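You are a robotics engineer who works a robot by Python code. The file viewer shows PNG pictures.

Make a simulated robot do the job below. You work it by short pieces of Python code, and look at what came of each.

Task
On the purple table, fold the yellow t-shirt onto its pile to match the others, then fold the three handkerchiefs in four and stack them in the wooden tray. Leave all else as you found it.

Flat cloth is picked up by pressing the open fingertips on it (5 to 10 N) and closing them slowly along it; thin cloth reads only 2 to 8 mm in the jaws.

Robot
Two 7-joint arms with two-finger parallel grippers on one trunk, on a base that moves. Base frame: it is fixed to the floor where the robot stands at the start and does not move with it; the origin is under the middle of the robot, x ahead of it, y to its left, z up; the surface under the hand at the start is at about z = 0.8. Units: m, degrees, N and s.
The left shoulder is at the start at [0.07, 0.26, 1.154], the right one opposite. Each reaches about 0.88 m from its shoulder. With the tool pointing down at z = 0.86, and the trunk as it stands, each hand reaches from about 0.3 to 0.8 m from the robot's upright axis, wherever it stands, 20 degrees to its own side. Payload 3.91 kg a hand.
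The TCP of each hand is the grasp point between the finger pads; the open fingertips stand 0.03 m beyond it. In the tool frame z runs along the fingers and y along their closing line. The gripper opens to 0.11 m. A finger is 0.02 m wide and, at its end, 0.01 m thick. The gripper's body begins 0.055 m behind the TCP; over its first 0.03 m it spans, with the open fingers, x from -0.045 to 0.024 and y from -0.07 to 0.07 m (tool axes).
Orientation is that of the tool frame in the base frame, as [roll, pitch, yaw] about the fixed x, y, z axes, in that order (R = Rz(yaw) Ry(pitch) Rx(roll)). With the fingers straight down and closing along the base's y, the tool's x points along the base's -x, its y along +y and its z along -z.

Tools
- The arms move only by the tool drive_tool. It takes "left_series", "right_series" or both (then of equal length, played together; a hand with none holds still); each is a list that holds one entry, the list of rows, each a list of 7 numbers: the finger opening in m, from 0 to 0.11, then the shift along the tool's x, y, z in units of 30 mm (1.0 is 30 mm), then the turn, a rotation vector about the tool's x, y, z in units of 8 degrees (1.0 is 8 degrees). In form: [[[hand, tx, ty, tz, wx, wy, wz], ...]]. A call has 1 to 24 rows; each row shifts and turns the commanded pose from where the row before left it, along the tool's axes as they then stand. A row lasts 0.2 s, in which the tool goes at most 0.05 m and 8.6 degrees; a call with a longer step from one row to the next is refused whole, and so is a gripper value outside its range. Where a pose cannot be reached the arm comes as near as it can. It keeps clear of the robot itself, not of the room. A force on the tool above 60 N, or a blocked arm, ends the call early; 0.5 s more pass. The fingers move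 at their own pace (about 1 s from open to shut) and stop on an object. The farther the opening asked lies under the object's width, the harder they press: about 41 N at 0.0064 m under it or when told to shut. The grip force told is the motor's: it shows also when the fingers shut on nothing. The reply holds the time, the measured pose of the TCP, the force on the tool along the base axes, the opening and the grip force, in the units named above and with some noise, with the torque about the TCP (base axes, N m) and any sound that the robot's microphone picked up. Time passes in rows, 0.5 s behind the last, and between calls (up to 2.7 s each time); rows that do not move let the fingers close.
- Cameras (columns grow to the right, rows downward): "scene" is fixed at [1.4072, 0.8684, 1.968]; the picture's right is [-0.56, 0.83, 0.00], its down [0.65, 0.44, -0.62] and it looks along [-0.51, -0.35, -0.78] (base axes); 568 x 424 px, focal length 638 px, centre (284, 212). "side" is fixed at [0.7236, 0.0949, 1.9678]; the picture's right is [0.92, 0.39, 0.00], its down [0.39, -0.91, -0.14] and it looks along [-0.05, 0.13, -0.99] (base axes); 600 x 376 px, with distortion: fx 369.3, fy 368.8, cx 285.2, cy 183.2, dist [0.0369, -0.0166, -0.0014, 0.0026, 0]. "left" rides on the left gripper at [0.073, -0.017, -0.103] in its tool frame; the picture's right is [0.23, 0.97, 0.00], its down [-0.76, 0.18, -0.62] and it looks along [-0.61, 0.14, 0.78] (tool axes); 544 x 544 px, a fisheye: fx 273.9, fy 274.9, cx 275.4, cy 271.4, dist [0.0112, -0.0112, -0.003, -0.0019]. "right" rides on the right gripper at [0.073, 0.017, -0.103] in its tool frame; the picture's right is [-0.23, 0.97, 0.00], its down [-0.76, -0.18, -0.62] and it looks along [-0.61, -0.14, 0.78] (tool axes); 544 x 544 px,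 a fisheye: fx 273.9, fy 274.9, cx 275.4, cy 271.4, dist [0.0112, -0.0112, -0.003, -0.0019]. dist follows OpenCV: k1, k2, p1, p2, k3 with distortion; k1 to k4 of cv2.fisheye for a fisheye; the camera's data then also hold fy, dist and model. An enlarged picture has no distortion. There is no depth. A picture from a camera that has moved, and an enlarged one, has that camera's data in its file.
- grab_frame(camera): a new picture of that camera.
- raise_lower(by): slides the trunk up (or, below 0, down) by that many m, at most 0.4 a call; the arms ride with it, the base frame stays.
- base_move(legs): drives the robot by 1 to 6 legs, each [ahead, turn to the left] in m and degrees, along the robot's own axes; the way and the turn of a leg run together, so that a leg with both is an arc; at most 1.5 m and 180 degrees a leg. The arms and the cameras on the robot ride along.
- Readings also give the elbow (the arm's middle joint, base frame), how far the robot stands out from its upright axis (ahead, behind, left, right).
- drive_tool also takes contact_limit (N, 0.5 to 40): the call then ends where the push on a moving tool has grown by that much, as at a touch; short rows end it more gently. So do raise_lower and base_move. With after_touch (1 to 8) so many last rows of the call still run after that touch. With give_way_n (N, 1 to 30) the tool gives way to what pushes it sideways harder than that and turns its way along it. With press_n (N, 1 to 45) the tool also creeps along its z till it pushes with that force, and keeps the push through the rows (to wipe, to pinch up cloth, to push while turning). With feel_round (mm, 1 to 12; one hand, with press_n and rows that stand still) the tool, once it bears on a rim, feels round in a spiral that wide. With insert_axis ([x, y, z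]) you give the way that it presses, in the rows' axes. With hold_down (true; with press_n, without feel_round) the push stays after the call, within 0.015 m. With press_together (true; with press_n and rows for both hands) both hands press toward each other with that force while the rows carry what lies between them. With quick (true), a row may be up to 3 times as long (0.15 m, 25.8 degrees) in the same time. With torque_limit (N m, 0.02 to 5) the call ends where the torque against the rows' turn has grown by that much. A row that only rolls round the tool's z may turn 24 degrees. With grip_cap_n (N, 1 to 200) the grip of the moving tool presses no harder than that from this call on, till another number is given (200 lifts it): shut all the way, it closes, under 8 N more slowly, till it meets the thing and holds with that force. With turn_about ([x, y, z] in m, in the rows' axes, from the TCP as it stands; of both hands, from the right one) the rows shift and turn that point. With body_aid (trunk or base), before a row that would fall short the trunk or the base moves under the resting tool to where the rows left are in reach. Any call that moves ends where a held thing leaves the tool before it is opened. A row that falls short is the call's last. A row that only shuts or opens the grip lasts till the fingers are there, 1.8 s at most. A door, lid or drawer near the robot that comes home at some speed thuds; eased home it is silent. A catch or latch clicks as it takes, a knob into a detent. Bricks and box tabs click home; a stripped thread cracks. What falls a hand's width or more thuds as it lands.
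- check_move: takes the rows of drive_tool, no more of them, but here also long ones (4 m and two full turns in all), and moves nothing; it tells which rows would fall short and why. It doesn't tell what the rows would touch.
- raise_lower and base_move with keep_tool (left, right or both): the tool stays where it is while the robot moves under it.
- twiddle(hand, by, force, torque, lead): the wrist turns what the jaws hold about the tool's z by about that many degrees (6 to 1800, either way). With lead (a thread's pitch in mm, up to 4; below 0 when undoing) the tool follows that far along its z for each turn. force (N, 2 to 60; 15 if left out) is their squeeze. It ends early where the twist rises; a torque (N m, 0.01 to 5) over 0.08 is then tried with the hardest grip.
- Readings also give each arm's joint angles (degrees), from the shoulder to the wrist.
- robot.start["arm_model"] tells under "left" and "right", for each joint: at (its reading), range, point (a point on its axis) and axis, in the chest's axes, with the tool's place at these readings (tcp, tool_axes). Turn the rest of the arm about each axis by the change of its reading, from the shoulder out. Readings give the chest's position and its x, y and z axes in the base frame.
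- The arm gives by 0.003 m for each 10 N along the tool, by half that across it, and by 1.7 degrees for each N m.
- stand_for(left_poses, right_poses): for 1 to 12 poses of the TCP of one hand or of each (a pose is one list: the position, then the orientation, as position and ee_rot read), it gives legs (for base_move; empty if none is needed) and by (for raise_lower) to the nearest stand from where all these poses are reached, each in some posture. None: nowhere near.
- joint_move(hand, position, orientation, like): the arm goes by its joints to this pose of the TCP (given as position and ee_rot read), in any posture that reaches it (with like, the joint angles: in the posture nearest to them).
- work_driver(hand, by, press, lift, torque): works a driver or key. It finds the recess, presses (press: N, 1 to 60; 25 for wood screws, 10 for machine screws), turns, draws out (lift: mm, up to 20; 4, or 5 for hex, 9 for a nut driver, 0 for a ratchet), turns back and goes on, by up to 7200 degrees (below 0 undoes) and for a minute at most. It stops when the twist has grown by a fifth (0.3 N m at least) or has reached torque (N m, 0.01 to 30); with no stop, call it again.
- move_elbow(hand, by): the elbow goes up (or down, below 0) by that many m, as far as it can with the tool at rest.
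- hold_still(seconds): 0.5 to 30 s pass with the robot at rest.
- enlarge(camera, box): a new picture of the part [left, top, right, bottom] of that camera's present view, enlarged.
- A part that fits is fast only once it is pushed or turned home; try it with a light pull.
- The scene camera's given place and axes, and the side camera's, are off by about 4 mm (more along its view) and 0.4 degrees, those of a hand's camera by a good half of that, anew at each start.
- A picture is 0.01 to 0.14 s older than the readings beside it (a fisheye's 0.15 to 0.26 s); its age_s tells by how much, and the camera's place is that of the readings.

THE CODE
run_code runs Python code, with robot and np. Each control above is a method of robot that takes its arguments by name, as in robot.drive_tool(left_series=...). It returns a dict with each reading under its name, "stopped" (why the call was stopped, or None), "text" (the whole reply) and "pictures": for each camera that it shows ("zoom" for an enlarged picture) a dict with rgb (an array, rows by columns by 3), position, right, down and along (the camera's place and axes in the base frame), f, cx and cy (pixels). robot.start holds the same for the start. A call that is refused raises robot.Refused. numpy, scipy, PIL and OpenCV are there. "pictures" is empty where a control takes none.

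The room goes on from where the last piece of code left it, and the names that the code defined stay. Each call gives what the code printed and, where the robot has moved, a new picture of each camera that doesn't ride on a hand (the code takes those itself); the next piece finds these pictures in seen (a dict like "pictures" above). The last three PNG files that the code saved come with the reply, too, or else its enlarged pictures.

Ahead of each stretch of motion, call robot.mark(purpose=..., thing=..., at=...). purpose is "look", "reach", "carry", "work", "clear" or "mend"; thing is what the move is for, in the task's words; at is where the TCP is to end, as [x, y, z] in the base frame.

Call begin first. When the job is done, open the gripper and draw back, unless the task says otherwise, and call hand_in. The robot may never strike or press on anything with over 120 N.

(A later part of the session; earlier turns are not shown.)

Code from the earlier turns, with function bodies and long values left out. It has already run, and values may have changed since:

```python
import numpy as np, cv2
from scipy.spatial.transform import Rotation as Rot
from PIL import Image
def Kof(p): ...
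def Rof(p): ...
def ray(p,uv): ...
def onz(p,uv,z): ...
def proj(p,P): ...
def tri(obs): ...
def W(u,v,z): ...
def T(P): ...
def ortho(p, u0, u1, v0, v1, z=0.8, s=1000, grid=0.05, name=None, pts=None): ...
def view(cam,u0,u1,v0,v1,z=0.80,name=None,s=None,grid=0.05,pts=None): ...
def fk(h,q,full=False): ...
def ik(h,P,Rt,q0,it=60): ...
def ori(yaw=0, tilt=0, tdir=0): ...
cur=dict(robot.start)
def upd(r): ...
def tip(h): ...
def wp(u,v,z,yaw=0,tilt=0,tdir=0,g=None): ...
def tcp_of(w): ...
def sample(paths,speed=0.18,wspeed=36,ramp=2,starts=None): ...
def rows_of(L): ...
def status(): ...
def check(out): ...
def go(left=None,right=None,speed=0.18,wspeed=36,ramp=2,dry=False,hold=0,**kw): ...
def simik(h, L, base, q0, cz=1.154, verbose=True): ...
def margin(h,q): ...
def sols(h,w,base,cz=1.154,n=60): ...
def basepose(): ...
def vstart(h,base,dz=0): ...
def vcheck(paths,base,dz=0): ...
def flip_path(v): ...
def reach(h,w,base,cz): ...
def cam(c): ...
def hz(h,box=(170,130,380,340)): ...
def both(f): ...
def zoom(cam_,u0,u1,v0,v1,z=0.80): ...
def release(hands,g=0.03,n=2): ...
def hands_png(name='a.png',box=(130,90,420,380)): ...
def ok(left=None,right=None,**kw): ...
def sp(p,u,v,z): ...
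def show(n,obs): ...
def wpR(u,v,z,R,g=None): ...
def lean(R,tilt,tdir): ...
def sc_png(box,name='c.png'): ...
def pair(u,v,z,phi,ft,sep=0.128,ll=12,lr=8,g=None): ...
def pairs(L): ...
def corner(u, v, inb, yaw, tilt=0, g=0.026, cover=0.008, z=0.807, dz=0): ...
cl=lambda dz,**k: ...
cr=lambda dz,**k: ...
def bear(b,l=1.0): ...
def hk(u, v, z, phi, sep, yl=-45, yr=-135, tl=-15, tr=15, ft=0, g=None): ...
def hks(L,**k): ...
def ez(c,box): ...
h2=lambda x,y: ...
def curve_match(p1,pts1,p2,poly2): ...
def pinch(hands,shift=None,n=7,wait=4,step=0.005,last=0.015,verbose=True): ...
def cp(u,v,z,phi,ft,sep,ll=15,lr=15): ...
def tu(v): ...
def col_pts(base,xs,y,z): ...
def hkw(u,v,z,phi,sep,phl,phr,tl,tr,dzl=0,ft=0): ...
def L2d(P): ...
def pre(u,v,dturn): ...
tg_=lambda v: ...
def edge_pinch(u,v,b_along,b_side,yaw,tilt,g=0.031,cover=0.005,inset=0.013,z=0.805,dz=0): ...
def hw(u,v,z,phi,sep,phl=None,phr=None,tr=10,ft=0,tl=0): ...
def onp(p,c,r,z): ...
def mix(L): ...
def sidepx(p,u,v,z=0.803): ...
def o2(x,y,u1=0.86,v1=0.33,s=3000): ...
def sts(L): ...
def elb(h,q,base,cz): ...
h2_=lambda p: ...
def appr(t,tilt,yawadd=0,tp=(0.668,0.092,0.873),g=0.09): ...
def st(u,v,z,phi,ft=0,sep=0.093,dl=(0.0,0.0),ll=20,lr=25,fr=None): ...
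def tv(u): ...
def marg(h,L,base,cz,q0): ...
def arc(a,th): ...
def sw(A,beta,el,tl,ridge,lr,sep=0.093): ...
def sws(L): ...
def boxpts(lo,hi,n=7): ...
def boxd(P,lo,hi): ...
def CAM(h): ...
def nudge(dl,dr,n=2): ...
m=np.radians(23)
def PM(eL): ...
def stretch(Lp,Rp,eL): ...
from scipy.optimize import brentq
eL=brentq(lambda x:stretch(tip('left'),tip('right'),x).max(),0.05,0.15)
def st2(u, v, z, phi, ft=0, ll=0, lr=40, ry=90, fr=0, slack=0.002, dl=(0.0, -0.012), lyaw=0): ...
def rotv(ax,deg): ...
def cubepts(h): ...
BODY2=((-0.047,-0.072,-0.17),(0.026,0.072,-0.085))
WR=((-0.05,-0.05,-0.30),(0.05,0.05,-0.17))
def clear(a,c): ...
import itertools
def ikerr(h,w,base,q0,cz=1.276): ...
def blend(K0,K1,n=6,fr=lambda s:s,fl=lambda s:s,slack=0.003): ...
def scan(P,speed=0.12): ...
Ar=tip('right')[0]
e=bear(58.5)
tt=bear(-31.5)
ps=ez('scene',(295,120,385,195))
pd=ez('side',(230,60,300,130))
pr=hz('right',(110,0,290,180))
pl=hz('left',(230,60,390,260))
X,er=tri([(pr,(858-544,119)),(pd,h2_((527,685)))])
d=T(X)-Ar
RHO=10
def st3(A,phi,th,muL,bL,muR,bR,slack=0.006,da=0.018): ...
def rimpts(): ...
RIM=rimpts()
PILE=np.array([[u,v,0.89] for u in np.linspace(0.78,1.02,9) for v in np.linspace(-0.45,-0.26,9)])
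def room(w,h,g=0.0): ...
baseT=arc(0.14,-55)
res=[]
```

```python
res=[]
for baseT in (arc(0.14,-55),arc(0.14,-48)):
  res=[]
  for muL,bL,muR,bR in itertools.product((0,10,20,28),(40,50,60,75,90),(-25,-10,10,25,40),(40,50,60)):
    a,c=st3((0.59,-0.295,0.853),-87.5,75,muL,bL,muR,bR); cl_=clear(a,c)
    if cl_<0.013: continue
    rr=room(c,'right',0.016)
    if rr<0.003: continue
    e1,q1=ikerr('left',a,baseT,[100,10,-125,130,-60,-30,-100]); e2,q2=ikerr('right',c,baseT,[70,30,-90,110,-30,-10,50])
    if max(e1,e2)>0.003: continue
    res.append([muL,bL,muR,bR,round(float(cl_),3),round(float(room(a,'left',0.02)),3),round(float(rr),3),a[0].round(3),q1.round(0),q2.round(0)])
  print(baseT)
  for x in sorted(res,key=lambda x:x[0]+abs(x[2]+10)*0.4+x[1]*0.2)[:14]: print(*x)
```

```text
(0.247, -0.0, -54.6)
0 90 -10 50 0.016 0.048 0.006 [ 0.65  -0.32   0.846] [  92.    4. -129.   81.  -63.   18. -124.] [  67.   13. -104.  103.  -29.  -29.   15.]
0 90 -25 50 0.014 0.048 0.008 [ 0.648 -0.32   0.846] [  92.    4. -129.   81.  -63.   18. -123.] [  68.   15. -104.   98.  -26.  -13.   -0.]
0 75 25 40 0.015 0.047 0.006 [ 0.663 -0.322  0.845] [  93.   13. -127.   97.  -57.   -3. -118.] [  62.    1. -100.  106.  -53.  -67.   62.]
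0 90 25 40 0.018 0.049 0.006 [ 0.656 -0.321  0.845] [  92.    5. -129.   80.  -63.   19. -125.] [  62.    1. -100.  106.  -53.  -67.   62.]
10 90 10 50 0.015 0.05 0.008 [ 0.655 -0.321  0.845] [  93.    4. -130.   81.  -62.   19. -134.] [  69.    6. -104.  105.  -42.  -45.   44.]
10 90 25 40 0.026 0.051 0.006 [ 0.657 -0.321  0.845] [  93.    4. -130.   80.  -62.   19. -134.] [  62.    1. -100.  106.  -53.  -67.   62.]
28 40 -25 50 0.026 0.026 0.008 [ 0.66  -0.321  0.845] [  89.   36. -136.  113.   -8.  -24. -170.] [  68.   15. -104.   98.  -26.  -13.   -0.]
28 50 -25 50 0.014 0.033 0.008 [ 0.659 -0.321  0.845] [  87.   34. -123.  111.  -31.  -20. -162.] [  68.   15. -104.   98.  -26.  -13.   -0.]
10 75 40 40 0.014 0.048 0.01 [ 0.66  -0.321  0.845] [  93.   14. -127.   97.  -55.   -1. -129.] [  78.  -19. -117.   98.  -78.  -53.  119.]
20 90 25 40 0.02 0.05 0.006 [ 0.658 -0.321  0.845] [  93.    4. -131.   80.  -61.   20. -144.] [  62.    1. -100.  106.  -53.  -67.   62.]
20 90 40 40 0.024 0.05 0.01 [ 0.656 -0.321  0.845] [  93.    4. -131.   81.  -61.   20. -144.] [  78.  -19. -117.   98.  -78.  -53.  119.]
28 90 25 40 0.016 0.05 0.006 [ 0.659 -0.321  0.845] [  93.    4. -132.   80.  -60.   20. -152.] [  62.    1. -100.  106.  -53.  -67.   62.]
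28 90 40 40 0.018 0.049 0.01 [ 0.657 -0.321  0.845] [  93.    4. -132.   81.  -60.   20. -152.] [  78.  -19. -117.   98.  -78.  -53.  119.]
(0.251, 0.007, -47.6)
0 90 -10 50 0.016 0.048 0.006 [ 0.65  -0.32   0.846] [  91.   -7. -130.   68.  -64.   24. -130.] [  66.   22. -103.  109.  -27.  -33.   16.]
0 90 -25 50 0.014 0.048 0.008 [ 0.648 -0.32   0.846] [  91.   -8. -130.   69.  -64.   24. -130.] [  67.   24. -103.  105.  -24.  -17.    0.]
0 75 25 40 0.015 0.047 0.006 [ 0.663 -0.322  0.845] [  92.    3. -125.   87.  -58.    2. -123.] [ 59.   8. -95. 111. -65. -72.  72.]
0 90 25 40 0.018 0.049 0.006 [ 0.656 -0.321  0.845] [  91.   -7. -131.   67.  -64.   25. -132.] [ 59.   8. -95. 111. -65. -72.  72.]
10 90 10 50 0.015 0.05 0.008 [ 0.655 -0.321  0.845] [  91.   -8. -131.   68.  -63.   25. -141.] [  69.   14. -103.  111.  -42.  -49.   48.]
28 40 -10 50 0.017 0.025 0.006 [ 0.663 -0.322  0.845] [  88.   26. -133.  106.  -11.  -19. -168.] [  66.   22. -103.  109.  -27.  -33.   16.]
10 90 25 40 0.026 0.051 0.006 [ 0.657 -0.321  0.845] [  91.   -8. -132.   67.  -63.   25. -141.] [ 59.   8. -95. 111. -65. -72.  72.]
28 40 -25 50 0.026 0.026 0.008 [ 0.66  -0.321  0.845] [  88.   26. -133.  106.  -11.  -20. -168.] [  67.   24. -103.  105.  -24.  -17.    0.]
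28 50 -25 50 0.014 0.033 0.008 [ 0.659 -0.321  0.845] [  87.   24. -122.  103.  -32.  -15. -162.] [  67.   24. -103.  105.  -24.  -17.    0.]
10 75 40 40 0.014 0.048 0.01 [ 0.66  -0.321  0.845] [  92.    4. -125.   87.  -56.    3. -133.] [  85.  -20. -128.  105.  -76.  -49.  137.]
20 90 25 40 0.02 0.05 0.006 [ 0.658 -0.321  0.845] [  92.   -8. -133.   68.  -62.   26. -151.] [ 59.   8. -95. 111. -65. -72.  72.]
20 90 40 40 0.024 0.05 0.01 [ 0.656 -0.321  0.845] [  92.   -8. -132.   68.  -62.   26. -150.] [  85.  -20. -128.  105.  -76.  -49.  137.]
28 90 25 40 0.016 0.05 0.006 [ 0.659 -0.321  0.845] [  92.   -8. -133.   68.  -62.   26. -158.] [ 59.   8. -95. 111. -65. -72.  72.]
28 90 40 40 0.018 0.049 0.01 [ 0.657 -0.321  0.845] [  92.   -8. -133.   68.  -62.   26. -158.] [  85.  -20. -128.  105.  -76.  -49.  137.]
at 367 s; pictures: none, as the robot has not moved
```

```python
for baseT in (arc(0.14,-55),arc(0.13,-62)):
  res=[]
  for muL,bL,muR,bR in itertools.product((0,8,16),(35,45,55,65,75),(-25,-12,0,12,25),(25,35,45)):
    a,c=st3((0.59,-0.298,0.866),-87.5,65,muL,bL,muR,bR); cl_=clear(a,c)
    if cl_<0.013: continue
    rr=room(c,'right',0.016)
    if rr<0.004: continue
    e1,q1=ikerr('left',a,baseT,[100,10,-125,130,-60,-30,-100]); e2,q2=ikerr('right',c,baseT,[70,30,-90,110,-30,-10,50])
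    if max(e1,e2)>0.003: continue
    res.append([muL,bL,muR,bR,round(float(cl_),3),round(float(room(a,'left',0.02)),3),round(float(rr),3),a[0].round(3),q1.round(0),q2.round(0)])
  print(baseT)
  for x in sorted(res,key=lambda x:x[0]+abs(x[2]+10)*0.4+x[1]*0.2)[:16]: print(*x)
```

```text
(0.247, -0.0, -54.6)
0 55 0 25 0.018 0.047 0.005 [ 0.671 -0.324  0.852] [  94.   16. -127.  105.  -55.  -17. -115.] [  47.   21. -100.  108.   10.  -37.  -11.]
0 65 0 25 0.027 0.052 0.005 [ 0.666 -0.323  0.853] [  94.   12. -127.   97.  -58.   -3. -117.] [  47.   21. -100.  108.   10.  -37.  -11.]
0 75 0 25 0.033 0.052 0.005 [ 0.66  -0.323  0.853] [  94.    6. -128.   87.  -62.   11. -121.] [  47.   21. -100.  108.   10.  -37.  -11.]
0 75 0 35 0.015 0.052 0.009 [ 0.66  -0.323  0.853] [  94.    6. -128.   87.  -62.   11. -121.] [  56.   19. -100.  108.  -10.  -37.    8.]
8 35 0 25 0.015 0.038 0.005 [ 0.675 -0.324  0.852] [  87.   31. -125.  116.  -35.  -41. -139.] [  47.   21. -100.  108.   10.  -37.  -11.]
0 55 12 25 0.018 0.047 0.008 [ 0.672 -0.324  0.852] [  94.   16. -127.  105.  -55.  -17. -115.] [  50.   16. -106.  110.   18.  -54.   -7.]
8 35 -25 35 0.022 0.037 0.007 [ 0.671 -0.324  0.852] [  87.   30. -125.  117.  -35.  -42. -138.] [  57.   22. -100.   97.   -9.   -3.   -8.]
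0 65 12 25 0.03 0.052 0.008 [ 0.668 -0.323  0.853] [  94.   12. -127.   97.  -58.   -3. -117.] [  50.   16. -106.  110.   18.  -54.   -7.]
8 55 0 25 0.02 0.048 0.005 [ 0.669 -0.324  0.853] [  93.   19. -126.  105.  -51.  -15. -126.] [  47.   21. -100.  108.   10.  -37.  -11.]
0 75 12 25 0.041 0.052 0.008 [ 0.662 -0.323  0.853] [  94.    7. -128.   87.  -62.   11. -121.] [  50.   16. -106.  110.   18.  -54.   -7.]
0 75 12 35 0.021 0.052 0.013 [ 0.662 -0.323  0.853] [  94.    7. -128.   87.  -62.   11. -121.] [  59.   15. -102.  110.  -15.  -52.   24.]
16 35 -12 35 0.027 0.037 0.008 [ 0.669 -0.324  0.852] [  86.   35. -124.  115.  -29.  -34. -152.] [  56.   22. -100.  104.   -8.  -21.   -1.]
16 35 -12 45 0.014 0.037 0.012 [ 0.669 -0.324  0.852] [  86.   35. -124.  115.  -29.  -34. -152.] [  64.   18. -101.  102.  -22.  -18.   11.]
0 55 25 25 0.017 0.047 0.011 [ 0.67  -0.324  0.852] [  94.   16. -127.  105.  -55.  -17. -115.] [  65.    5. -119.  110.    4.  -73.   31.]
8 65 0 25 0.028 0.053 0.005 [ 0.664 -0.323  0.853] [  94.   14. -127.   97.  -56.   -1. -126.] [  47.   21. -100.  108.   10.  -37.  -11.]
16 45 -12 35 0.018 0.042 0.008 [ 0.667 -0.323  0.853] [  90.   28. -125.  111.  -41.  -23. -141.] [  56.   22. -100.  104.   -8.  -21.   -1.]
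(0.233, -0.002, -61.6)
0 55 0 25 0.018 0.047 0.005 [ 0.671 -0.324  0.852] [  95.   26. -130.  112.  -54.  -21. -113.] [  51.   12. -101.  101.    4.  -33.   -6.]
0 65 0 25 0.027 0.052 0.005 [ 0.666 -0.323  0.853] [  96.   22. -129.  104.  -57.   -6. -115.] [  51.   12. -101.  101.    4.  -33.   -6.]
0 75 0 25 0.033 0.052 0.005 [ 0.66  -0.323  0.853] [  95.   17. -130.   95.  -60.    8. -118.] [  51.   12. -101.  101.    4.  -33.   -6.]
0 75 0 35 0.015 0.052 0.009 [ 0.66  -0.323  0.853] [  95.   17. -130.   95.  -60.    8. -118.] [  59.   10. -101.  100.  -13.  -32.   10.]
8 35 0 25 0.015 0.038 0.005 [ 0.675 -0.324  0.852] [  87.   42. -127.  121.  -33.  -44. -142.] [  51.   12. -101.  101.    4.  -33.   -6.]
0 55 12 25 0.018 0.047 0.008 [ 0.672 -0.324  0.852] [  95.   26. -130.  112.  -54.  -21. -114.] [  53.    8. -106.  103.    8.  -50.    1.]
8 35 -25 35 0.022 0.037 0.007 [ 0.671 -0.324  0.852] [  87.   42. -127.  121.  -33.  -45. -141.] [  59.   12. -101.   88.  -12.    3.   -7.]
0 65 12 25 0.03 0.052 0.008 [ 0.668 -0.323  0.853] [  96.   22. -130.  104.  -57.   -6. -115.] [  53.    8. -106.  103.    8.  -50.    1.]
8 55 0 25 0.02 0.048 0.005 [ 0.669 -0.324  0.853] [  95.   30. -129.  111.  -50.  -18. -125.] [  51.   12. -101.  101.    4.  -33.   -6.]
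0 75 12 25 0.041 0.052 0.008 [ 0.662 -0.323  0.853] [  95.   17. -130.   95.  -60.    8. -118.] [  53.    8. -106.  103.    8.  -50.    1.]
0 75 12 35 0.021 0.052 0.013 [ 0.662 -0.323  0.853] [  95.   17. -130.   95.  -60.    8. -118.] [  61.    6. -102.  102.  -19.  -46.   25.]
16 35 -12 35 0.027 0.037 0.008 [ 0.669 -0.324  0.852] [  85.   47. -125.  120.  -27.  -36. -155.] [  58.   12. -101.   95.  -12.  -16.    1.]
16 35 -12 45 0.014 0.037 0.012 [ 0.669 -0.324  0.852] [  85.   47. -125.  120.  -27.  -36. -155.] [  65.    8. -102.   93.  -24.  -12.   10.]
0 55 25 25 0.017 0.047 0.011 [ 0.67  -0.324  0.852] [  95.   26. -130.  112.  -54.  -21. -113.] [  61.   -0. -112.  103.   -4.  -67.   27.]
8 65 0 25 0.028 0.053 0.005 [ 0.664 -0.323  0.853] [  96.   24. -129.  104.  -55.   -5. -124.] [  51.   12. -101.  101.    4.  -33.   -6.]
16 45 -12 35 0.018 0.042 0.008 [ 0.667 -0.323  0.853] [  91.   39. -127.  116.  -39.  -27. -142.] [  58.   12. -101.   95.  -12.  -16.    1.]
at 367 s; pictures: none, as the robot has not moved
```

```python
pc=cam('scene')
print([T(onz(pc,q,0.0)[0]).round(2) for q in [(0,155),(62,88),(135,45)]])
baseT=arc(0.14,-55)
def keys(L):
    P=[st3((0.592+tu(k[0])-tu(-0.345),k[0],k[1]),-87.5,*k[2:]) for k in L]; return dict(left=[p[0] for p in P],right=[p[1] for p in P])
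KA=[(-0.257,1.128,0,3,-10,22,20)]
KB=[(-0.259,1.098,0,3,-10,22,20),(-0.285,1.085,0,3,-8,22,20),(-0.335,1.043,0,3,-5,22,20),(-0.425,0.952,0,3,0,20,18)]
KC=[(-0.385,0.935,15,3,12,16,18),(-0.33,0.90,45,3,42,10,23),(-0.298,0.868,65,4,62,5,28)]
PP_=keys(KA+KB+KC)
for a,c in zip(PP_['left'],PP_['right']): print(a[0].round(3),c[0].round(3),'clr %.3f room %.3f %.3f'%(clear(a,c),room(a,'left'),room(c,'right')))
for h in ('left','right'): simik(h,PP_[h],baseT,cur[h+'_joint angles'],cz=1.276)
print(vcheck(PP_,baseT)['text'])
```

```text
[array([ 0.03, -1.29,  0.  ]), array([-0.42, -1.2 ,  0.  ]), array([-0.79, -0.98,  0.  ])]
[ 0.675 -0.253  1.094] [ 0.588 -0.257  1.128] clr 0.011 room 0.226 0.271
[ 0.675 -0.255  1.064] [ 0.588 -0.259  1.098] clr 0.011 room 0.199 0.241
[ 0.676 -0.281  1.051] [ 0.589 -0.285  1.085] clr 0.010 room 0.187 0.231
[ 0.679 -0.331  1.009] [ 0.592 -0.335  1.043] clr 0.009 room 0.151 0.190
[ 0.683 -0.421  0.918] [ 0.596 -0.425  0.952] clr 0.011 room 0.071 0.095
[ 0.682 -0.39   0.902] [ 0.594 -0.385  0.935] clr 0.012 room 0.068 0.085
[ 0.676 -0.35   0.877] [ 0.591 -0.33   0.9  ] clr 0.003 room 0.064 0.047
[ 0.667 -0.323  0.855] [ 0.59  -0.298  0.868] clr 0.020 room 0.061 0.016
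left [ 0.6749 -0.2532  1.0944] [ 132.   23. -125.  132.  -59.    6. -112.] err 0.000 0.0 elb [ 0.76 -0.06  1.5 ]
left [ 0.675  -0.2552  1.0644] [ 128.   22. -126.  132.  -59.    1. -111.] err 0.000 0.0 elb [ 0.77 -0.08  1.48]
left [ 0.6763 -0.2812  1.0514] [ 125.   19. -127.  125.  -59.    3. -114.] err 0.000 0.0 elb [ 0.76 -0.1   1.47]
left [ 0.6786 -0.3312  1.0094] [ 117.   12. -128.  111.  -58.    5. -120.] err 0.000 0.0 elb [ 0.74 -0.15  1.43]
left [ 0.6829 -0.4212  0.9183] [ 103.   -2. -134.   78.  -56.   14. -133.] err 0.000 0.0 elb [ 0.69 -0.23  1.34]
left [ 0.6817 -0.3899  0.9024] [ 102.    4. -132.   89.  -55.    5. -126.] err 0.000 0.0 elb [ 0.72 -0.21  1.34]
left [ 0.676  -0.3497  0.8766] [ 100.    8. -132.   96.  -53.   -1. -120.] err 0.000 0.0 elb [ 0.74 -0.19  1.32]
left [ 0.6674 -0.3234  0.8546] [  98.   12. -132.  100.  -50.   -4. -119.] err 0.000 0.0 elb [ 0.76 -0.18  1.3 ]
right [ 0.5881 -0.257   1.128 ] [ 82.  18. -77. 127. -46. -24. 116.] err 0.000 0.0 elb [ 0.22 -0.56  1.23]
right [ 0.5882 -0.259   1.098 ] [ 77.  18. -79. 126. -43. -26. 110.] err 0.000 0.0 elb [ 0.21 -0.55  1.2 ]
right [ 0.5894 -0.285   1.085 ] [ 75.  21. -79. 123. -41. -22. 105.] err 0.000 0.0 elb [ 0.19 -0.56  1.19]
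right [ 0.5916 -0.335   1.043 ] [ 70.  26. -79. 115. -37. -15.  92.] err 0.000 0.0 elb [ 0.16 -0.56  1.16]
right [ 0.5955 -0.425   0.952 ] [ 61.  29. -81.  97. -28.  -2.  72.] err 0.000 0.0 elb [ 0.12 -0.55  1.12]
right [ 0.5938 -0.385   0.935 ] [ 58.  28. -85. 106. -21. -18.  58.] err 0.000 0.0 elb [ 0.12 -0.54  1.09]
right [ 0.5913 -0.33    0.9   ] [ 53.  24. -93. 111.  -6. -37.  22.] err 0.000 0.0 elb [ 0.14 -0.51  1.06]
right [ 0.5899 -0.298   0.868 ] [  50.   19. -100.  110.    5.  -45.   -3.] err 0.000 0.0 elb [ 0.16 -0.49  1.03]
every row is in reach
at 367 s; pictures: scene, side
```

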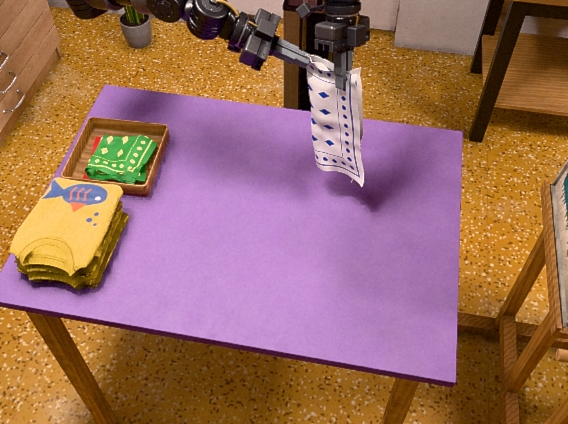

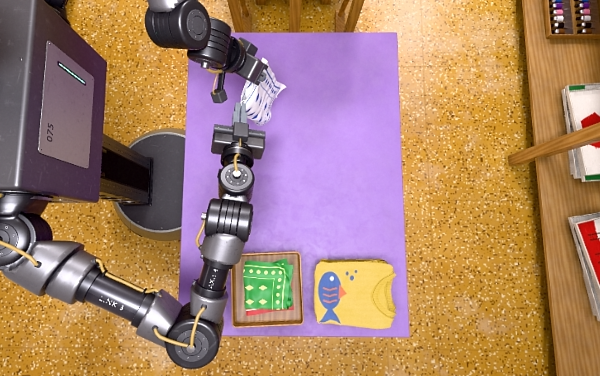

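```python
robot.mark(purpose='carry',thing='white handkerchief',at=[float(x) for x in W(0.63,-0.257,1.14)])
r=upd(robot.base_move(legs=[[0.14,-55]])); print(r['stopped']); status()
KA=[(-0.257,1.13,0,6,-10,18,20)]
P=keys(KA); K1=(P['left'][0],P['right'][0])
P=blend((tip('left'),tip('right')),K1,3,slack=0.0065); scan(P)
if ok(**P,speed=0.09):
    r=go(**P,speed=0.09); status()
    ps=ez('scene',(40,10,230,200)); Image.fromarray(ps['rgb']).resize((1136,848),Image.LANCZOS).save('a.png')
    hands_png('b.png',(60,0,490,430))
    pd=ez('side',(215,225,325,335)); Image.fromarray(pd['rgb']).resize((1200,752),Image.LANCZOS).save('c.png')
```

```text
None
left tip [ 0.6482 -0.3494  1.1229] z [ 0.31 -0.24 -0.92] x [-0.95 -0.06 -0.31] gap 0.0031 gf 40.7 F [-2.2, -1.7, 0.4] q [132.1, 7.9, -122.0, 118.4, -62.1, 6.2, -109.8] elb [ 0.69 -0.13  1.52]
right tip [ 0.5552 -0.3539  1.139 ] z [ 0.73  0.54 -0.41] x [-0.47 -0.03 -0.88] gap 0.0022 gf 41.2 F [2.8, 1.8, -0.4] q [76.7, 33.4, -72.4, 116.1, -39.0, 6.3, 96.1] elb [ 0.12 -0.58  1.21]
t 369.6 base uv [ 0.2491 -0.002 ] hd -54.7 chest z 1.275 stopped None
stretch [-0.0015, -0.0029, -0.005, -0.0069, -0.0066, -0.0065, -0.0065, -0.0065]
clr [0.017, 0.016, 0.016, 0.017, 0.02, 0.023, 0.025, 0.026]
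8 rows; every row is in reach
left tip [ 0.6725 -0.2541  1.0966] z [ 0.13 -0.17 -0.98] x [-0.99 -0.04 -0.13] gap 0.0031 gf 41.1 F [0.1, -0.3, -0.2] q [132.1, 25.5, -124.1, 131.5, -58.2, 7.7, -113.9] elb [ 0.77 -0.05  1.5 ]
right tip [ 0.5881 -0.2575  1.1301] z [ 0.81  0.38 -0.44] x [-0.47 -0.02 -0.88] gap 0.0022 gf 40.8 F [0.0, -0.3, -0.2] q [78.2, 18.8, -76.0, 128.0, -43.1, -26.7, 111.6] elb [ 0.21 -0.56  1.21]
t 371.8 base uv [ 0.2491 -0.0019] hd -54.7 chest z 1.2744 stopped None
at 373 s; pictures: scene, side, a.png, b.png, c.png
```

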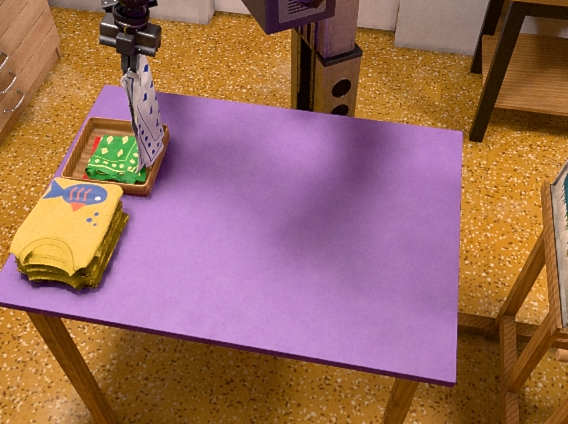

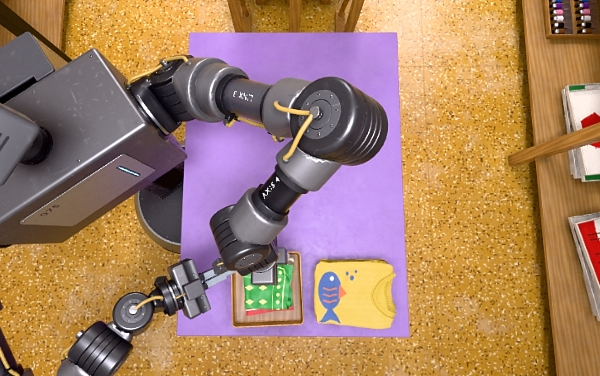

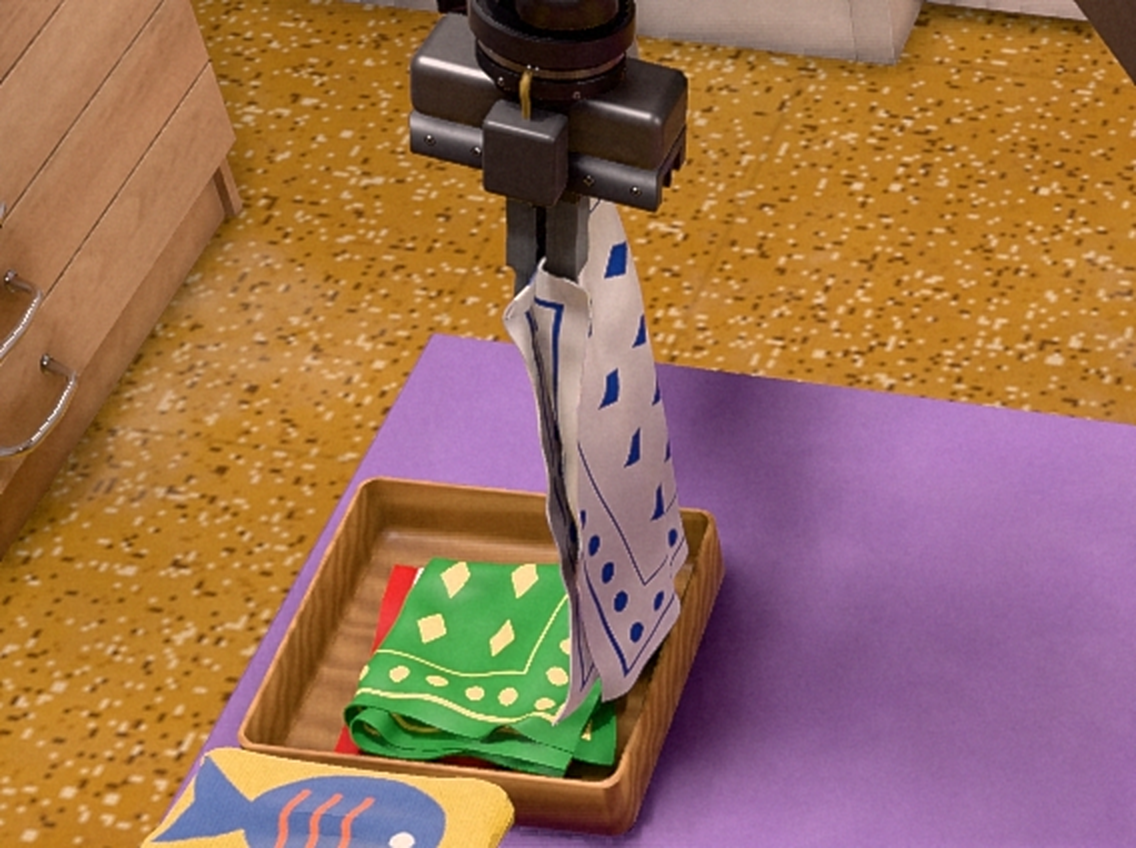

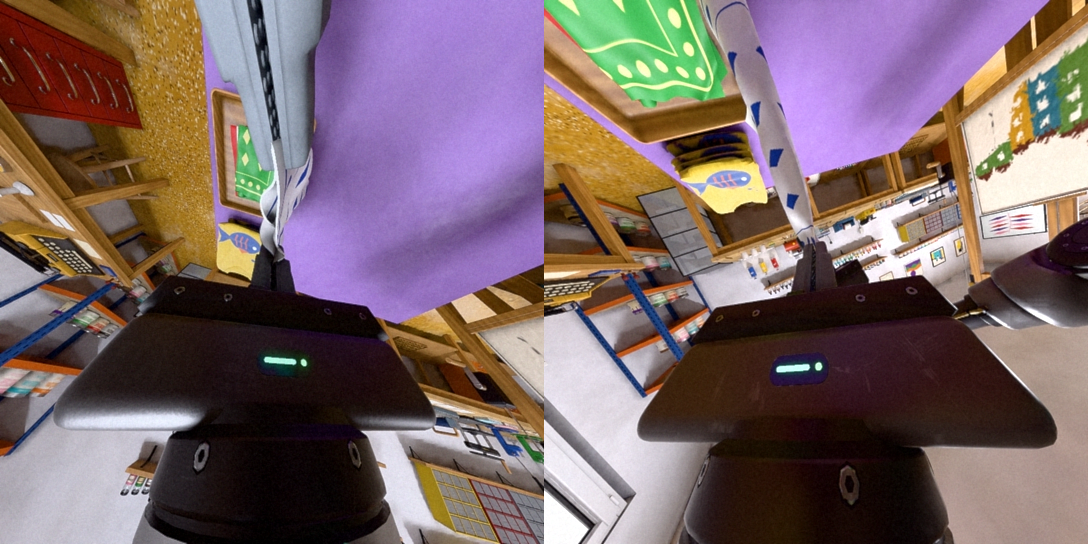

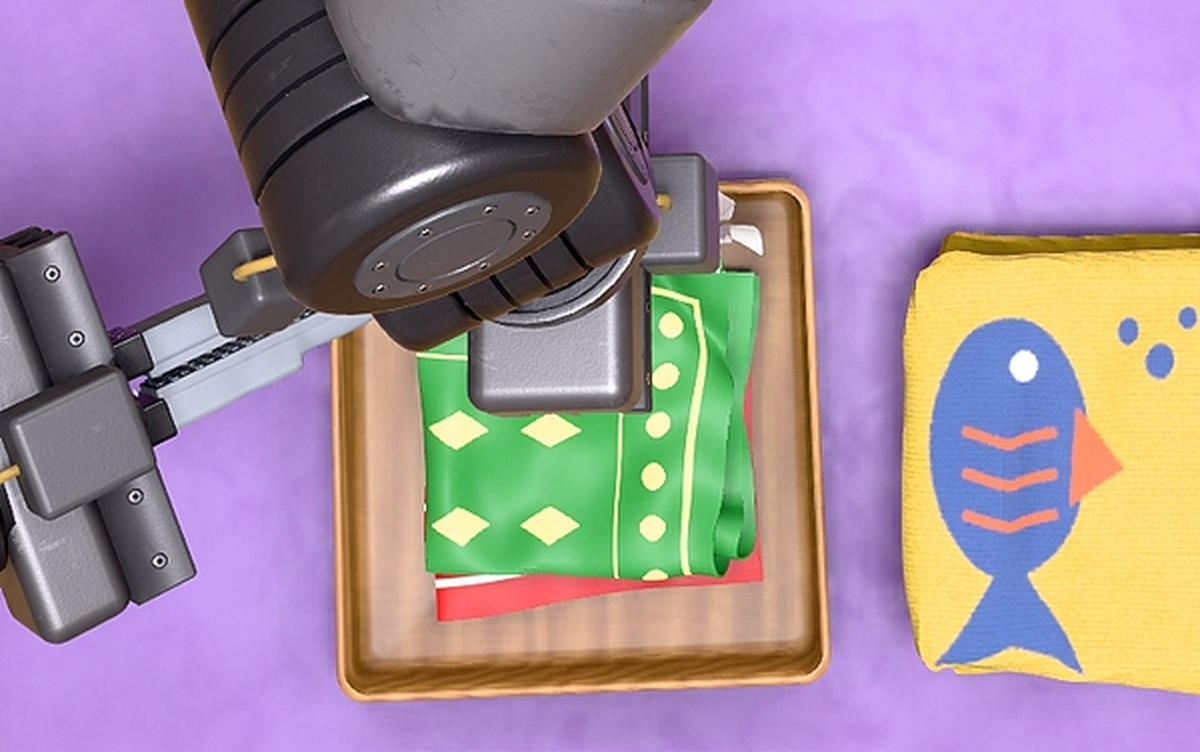

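```python
for n,a,c in [('trail corner',(555,722),(721,269)),('lead corner',(603,699),(735,200))]:
    X,er=tri([(ps,h2_(a)),(pd,h2_(c))]); print(n,T(X).round(3),er)
pr=hz('right',(100,0,260,100)); Image.fromarray(pr['rgb']).resize((1088,1088),Image.LANCZOS).save('a.png')
ps=ez('scene',(110,110,190,185)); Image.fromarray(ps['rgb']).resize((1136,848),Image.LANCZOS).save('b.png')
ortho(pd,0.53,0.77,-0.47,-0.22,0.825,3500,0.02,'c.png');
```

```text
trail corner [ 0.71  -0.278  0.842] [0.004, 0.004]
lead corner [ 0.715 -0.246  0.872] [0.0025, 0.0025]
at 373 s; pictures: a.png, b.png, c.png
```

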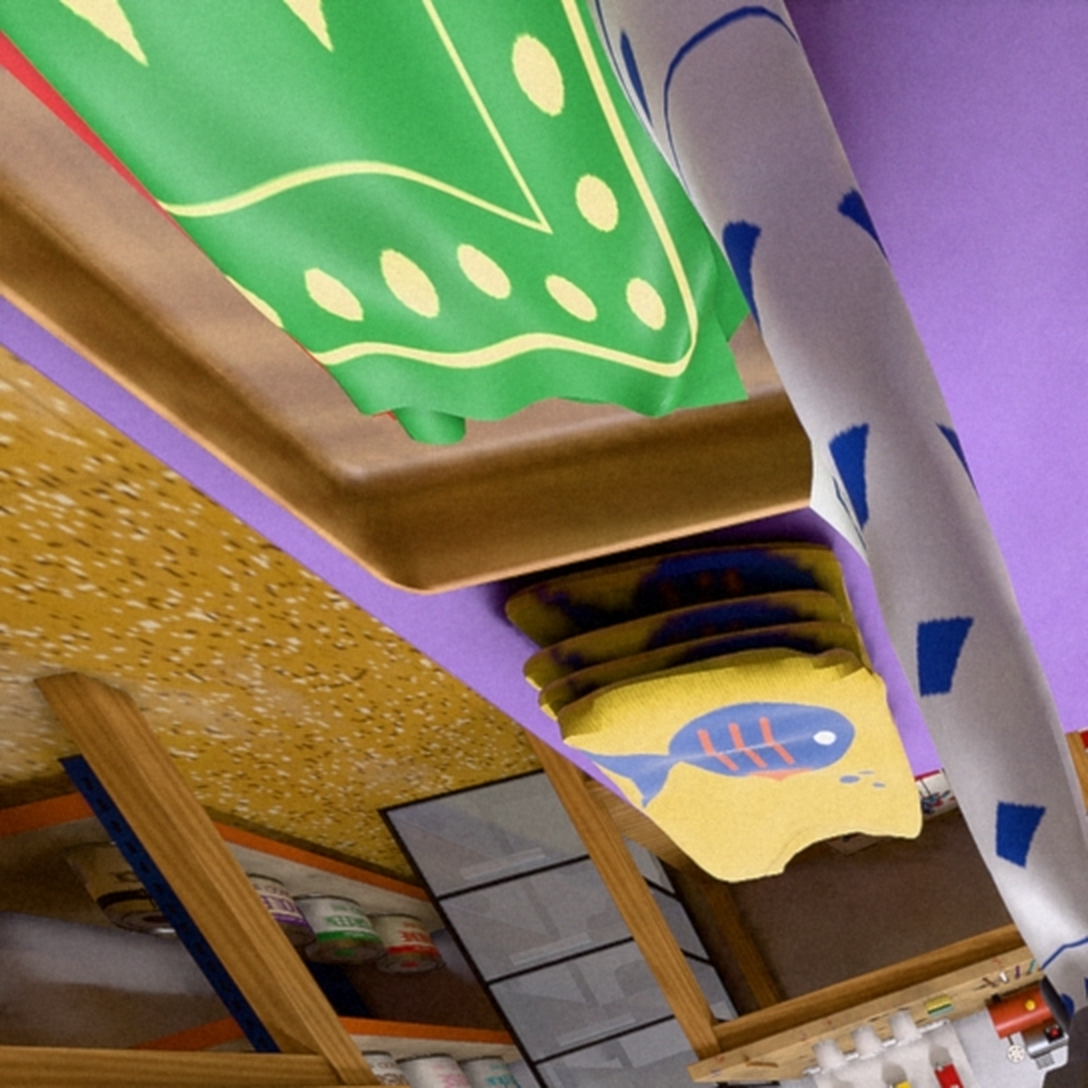

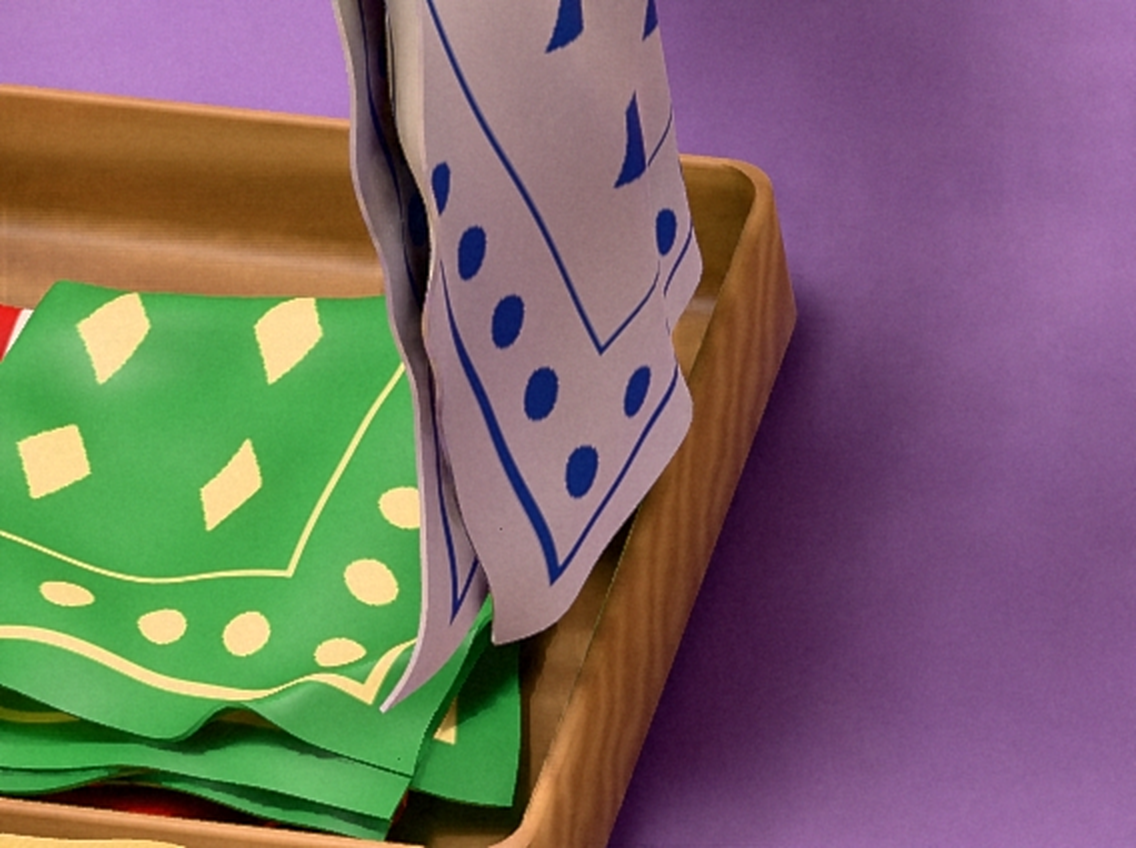

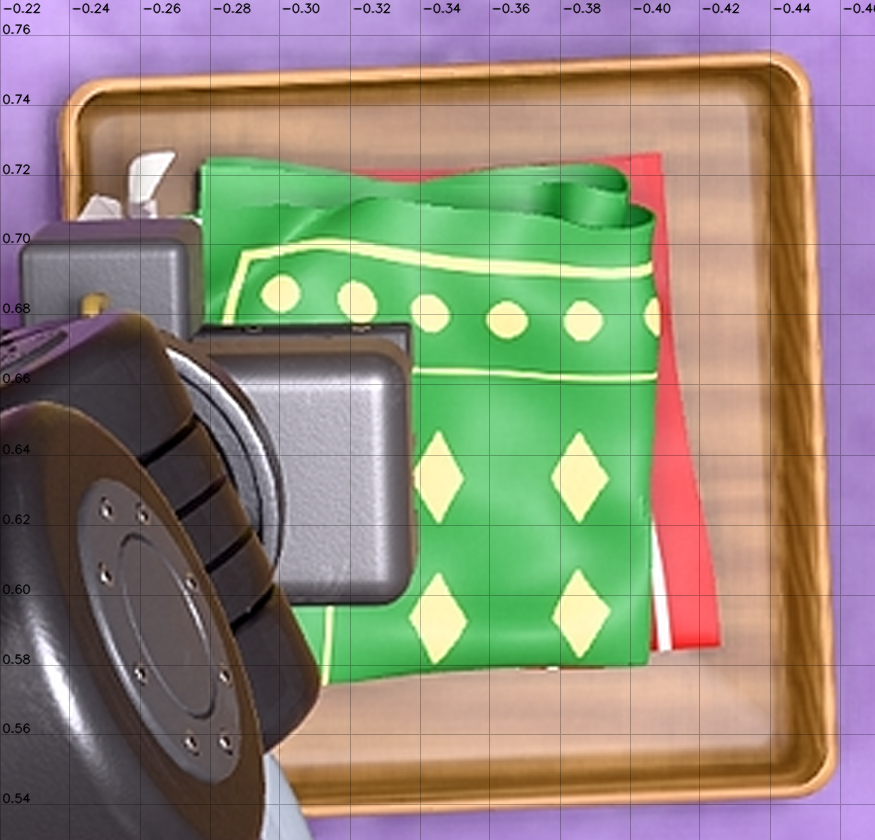

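```python
for q in [(385,710),(495,642),(555,620),(692,415),(668,330),(700,275)]:
    print(q,[T(onz(ps,h2_(q),z)[0]).round(3) for z in (0.855,0.865)])
print('rim',T(onz(ps,h2_((765,178)),0.845)[0]).round(3),T(onz(ps,h2_((520,845)),0.845)[0]).round(3))
for q in [(750,8),(665,85),(795,40),(628,75)]:
    print('right cam',q,[T(onz(pr,h2_(q),z)[0]).round(3) for z in (0.91,)])
```

```text
(385, 710) [array([ 0.724, -0.271,  0.855]), array([ 0.732, -0.266,  0.865])]
(495, 642) [array([ 0.702, -0.255,  0.855]), array([ 0.71 , -0.25 ,  0.865])]
(555, 620) [array([ 0.693, -0.244,  0.855]), array([ 0.702, -0.24 ,  0.865])]
(692, 415) [array([ 0.631, -0.235,  0.855]), array([ 0.64 , -0.23 ,  0.865])]
(668, 330) [array([ 0.607, -0.248,  0.855]), array([ 0.617, -0.243,  0.865])]
(700, 275) [array([ 0.59 , -0.246,  0.855]), array([ 0.599, -0.241,  0.865])]
rim [ 0.549 -0.246  0.845] [ 0.746 -0.236  0.845]
right cam (750, 8) [array([ 0.579, -0.254,  0.91 ])]
right cam (665, 85) [array([ 0.587, -0.275,  0.91 ])]
right cam (795, 40) [array([ 0.582, -0.247,  0.91 ])]
right cam (628, 75) [array([ 0.585, -0.282,  0.91 ])]
at 373 s; pictures: none, as the robot has not moved
```

```python
robot.mark(purpose='work',thing='white handkerchief',at=[float(x) for x in W(0.63,-0.30,0.885)])
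def keys(L,du=0.0):
    P=[st3((0.592+du+tu(k[0])-tu(-0.345),k[0],k[1]),-87.5,*k[2:],slack=0.0055) for k in L]; return dict(left=[p[0] for p in P],right=[p[1] for p in P])
P=keys([(-0.277,1.122,0,6,-10,18,20),(-0.280,1.099,0,6,-10,18,20),(-0.298,1.083,0,6,-8,18,20),(-0.34,1.04,0,6,-5,17,20)],du=0.001)
if ok(**P,speed=0.05):
    r=go(**P,speed=0.05); status()
    ps=ez('scene',(70,90,190,200)); Image.fromarray(ps['rgb']).resize((1136,848),Image.LANCZOS).save('a.png')
    Image.fromarray(np.hstack([hz('left',(220,80,420,280))['rgb'],hz('right',(140,0,340,200))['rgb']])).save('b.png')
```

```text
16 rows; every row is in reach
left tip [ 0.6793 -0.3359  1.0064] z [ 0.12 -0.09 -0.99] x [-0.99 -0.05 -0.12] gap 0.0031 gf 41.0 F [0.3, -0.3, 0.2] q [116.3, 14.6, -127.1, 109.6, -56.9, 6.4, -122.3] elb [ 0.76 -0.14  1.42]
right tip [ 0.5929 -0.3408  1.0396] z [ 0.82  0.38 -0.43] x [-0.45 -0.02 -0.89] gap 0.0022 gf 40.3 F [0.4, 0.2, -0.3] q [64.8, 27.7, -77.2, 115.0, -31.9, -14.7, 84.5] elb [ 0.14 -0.55  1.13]
t 376.4 base uv [ 0.2491 -0.0019] hd -54.7 chest z 1.275 stopped None
at 376 s; pictures: scene, side, a.png, b.png
```

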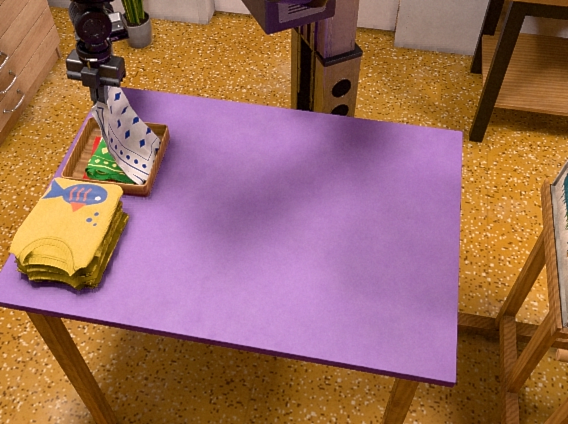

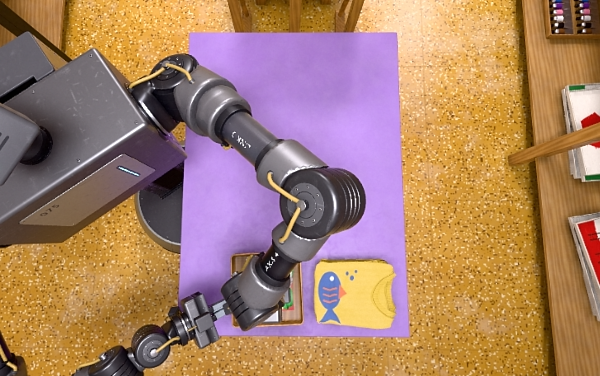

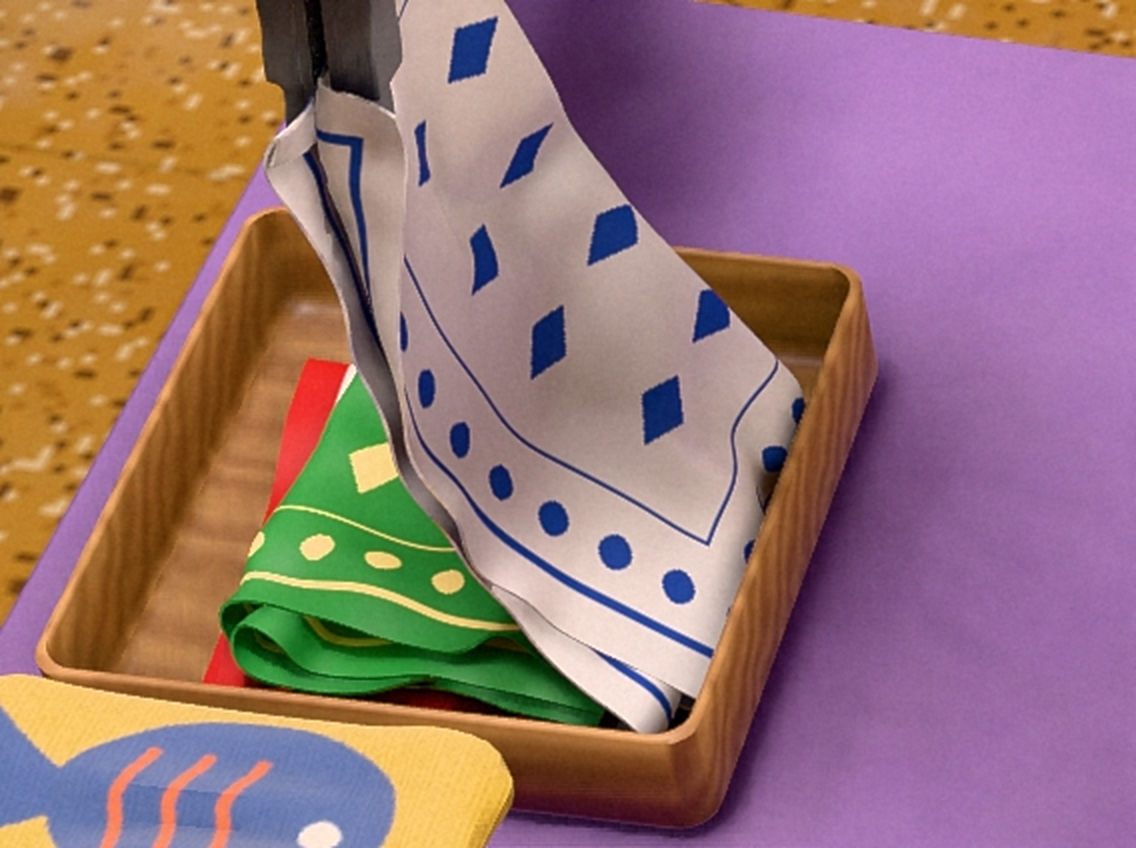

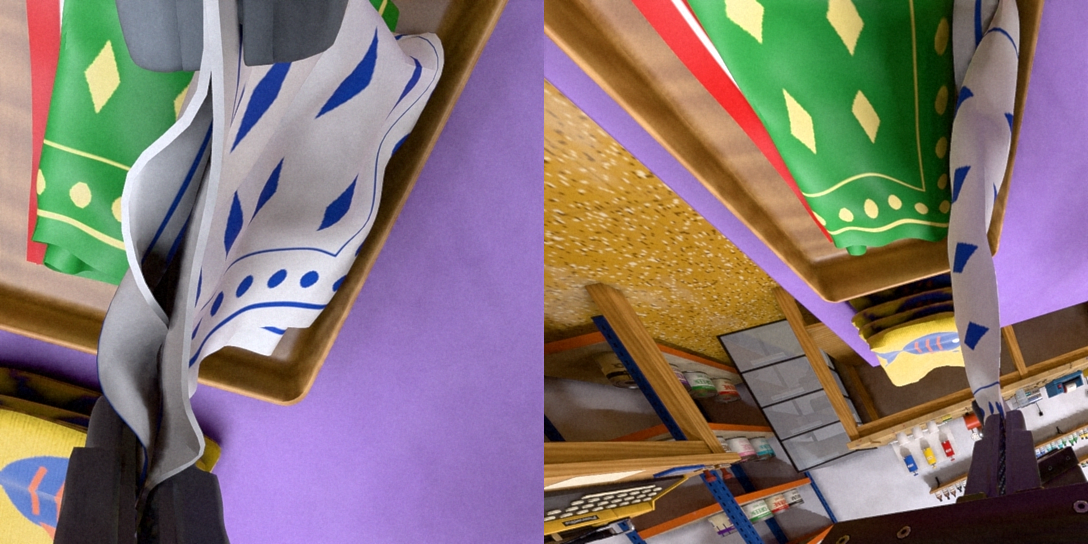

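```python
P=keys([(-0.362,1.052,5,6,-2,17,20),(-0.392,1.048,10,6,3,16,20)],du=-0.003)
scan(P,0.04)
if ok(**P,speed=0.035):
    r=go(**P,speed=0.035); status()
    ps=ez('scene',(70,100,180,200)); Image.fromarray(ps['rgb']).resize((1136,848),Image.LANCZOS).save('a.png')
    Image.fromarray(np.hstack([hz('left',(260,80,460,280))['rgb'],hz('right',(180,0,380,200))['rgb']])).save('b.png')
```

```text
stretch [-0.0051, -0.0051, -0.0052, -0.0053, -0.0054, -0.0055, -0.0056, -0.0056, -0.0056, -0.0055, -0.0055]
clr [0.028, 0.028, 0.028, 0.027, 0.026, 0.026, 0.026, 0.026, 0.026, 0.026, 0.026]
11 rows; every row is in reach
left tip [ 0.6776 -0.3949  1.0148] z [ 0.13 -0.11 -0.99] x [-0.99 -0.06 -0.12] gap 0.0031 gf 40.9 F [0.6, 0.2, 0.3] q [115.3, 8.6, -127.3, 97.1, -56.1, 11.5, -125.9] elb [ 0.73 -0.17  1.42]
right tip [ 0.5916 -0.3921  1.0485] z [ 0.83  0.3  -0.47] x [-0.43 -0.18 -0.88] gap 0.0022 gf 40.9 F [0.2, 0.0, -0.1] q [69.3, 30.5, -78.1, 112.5, -33.4, -13.2, 77.5] elb [ 0.13 -0.57  1.16]
t 379.0 base uv [ 0.2491 -0.0019] hd -54.7 chest z 1.2756 stopped None
at 379 s; pictures: scene, side, a.png, b.png
```

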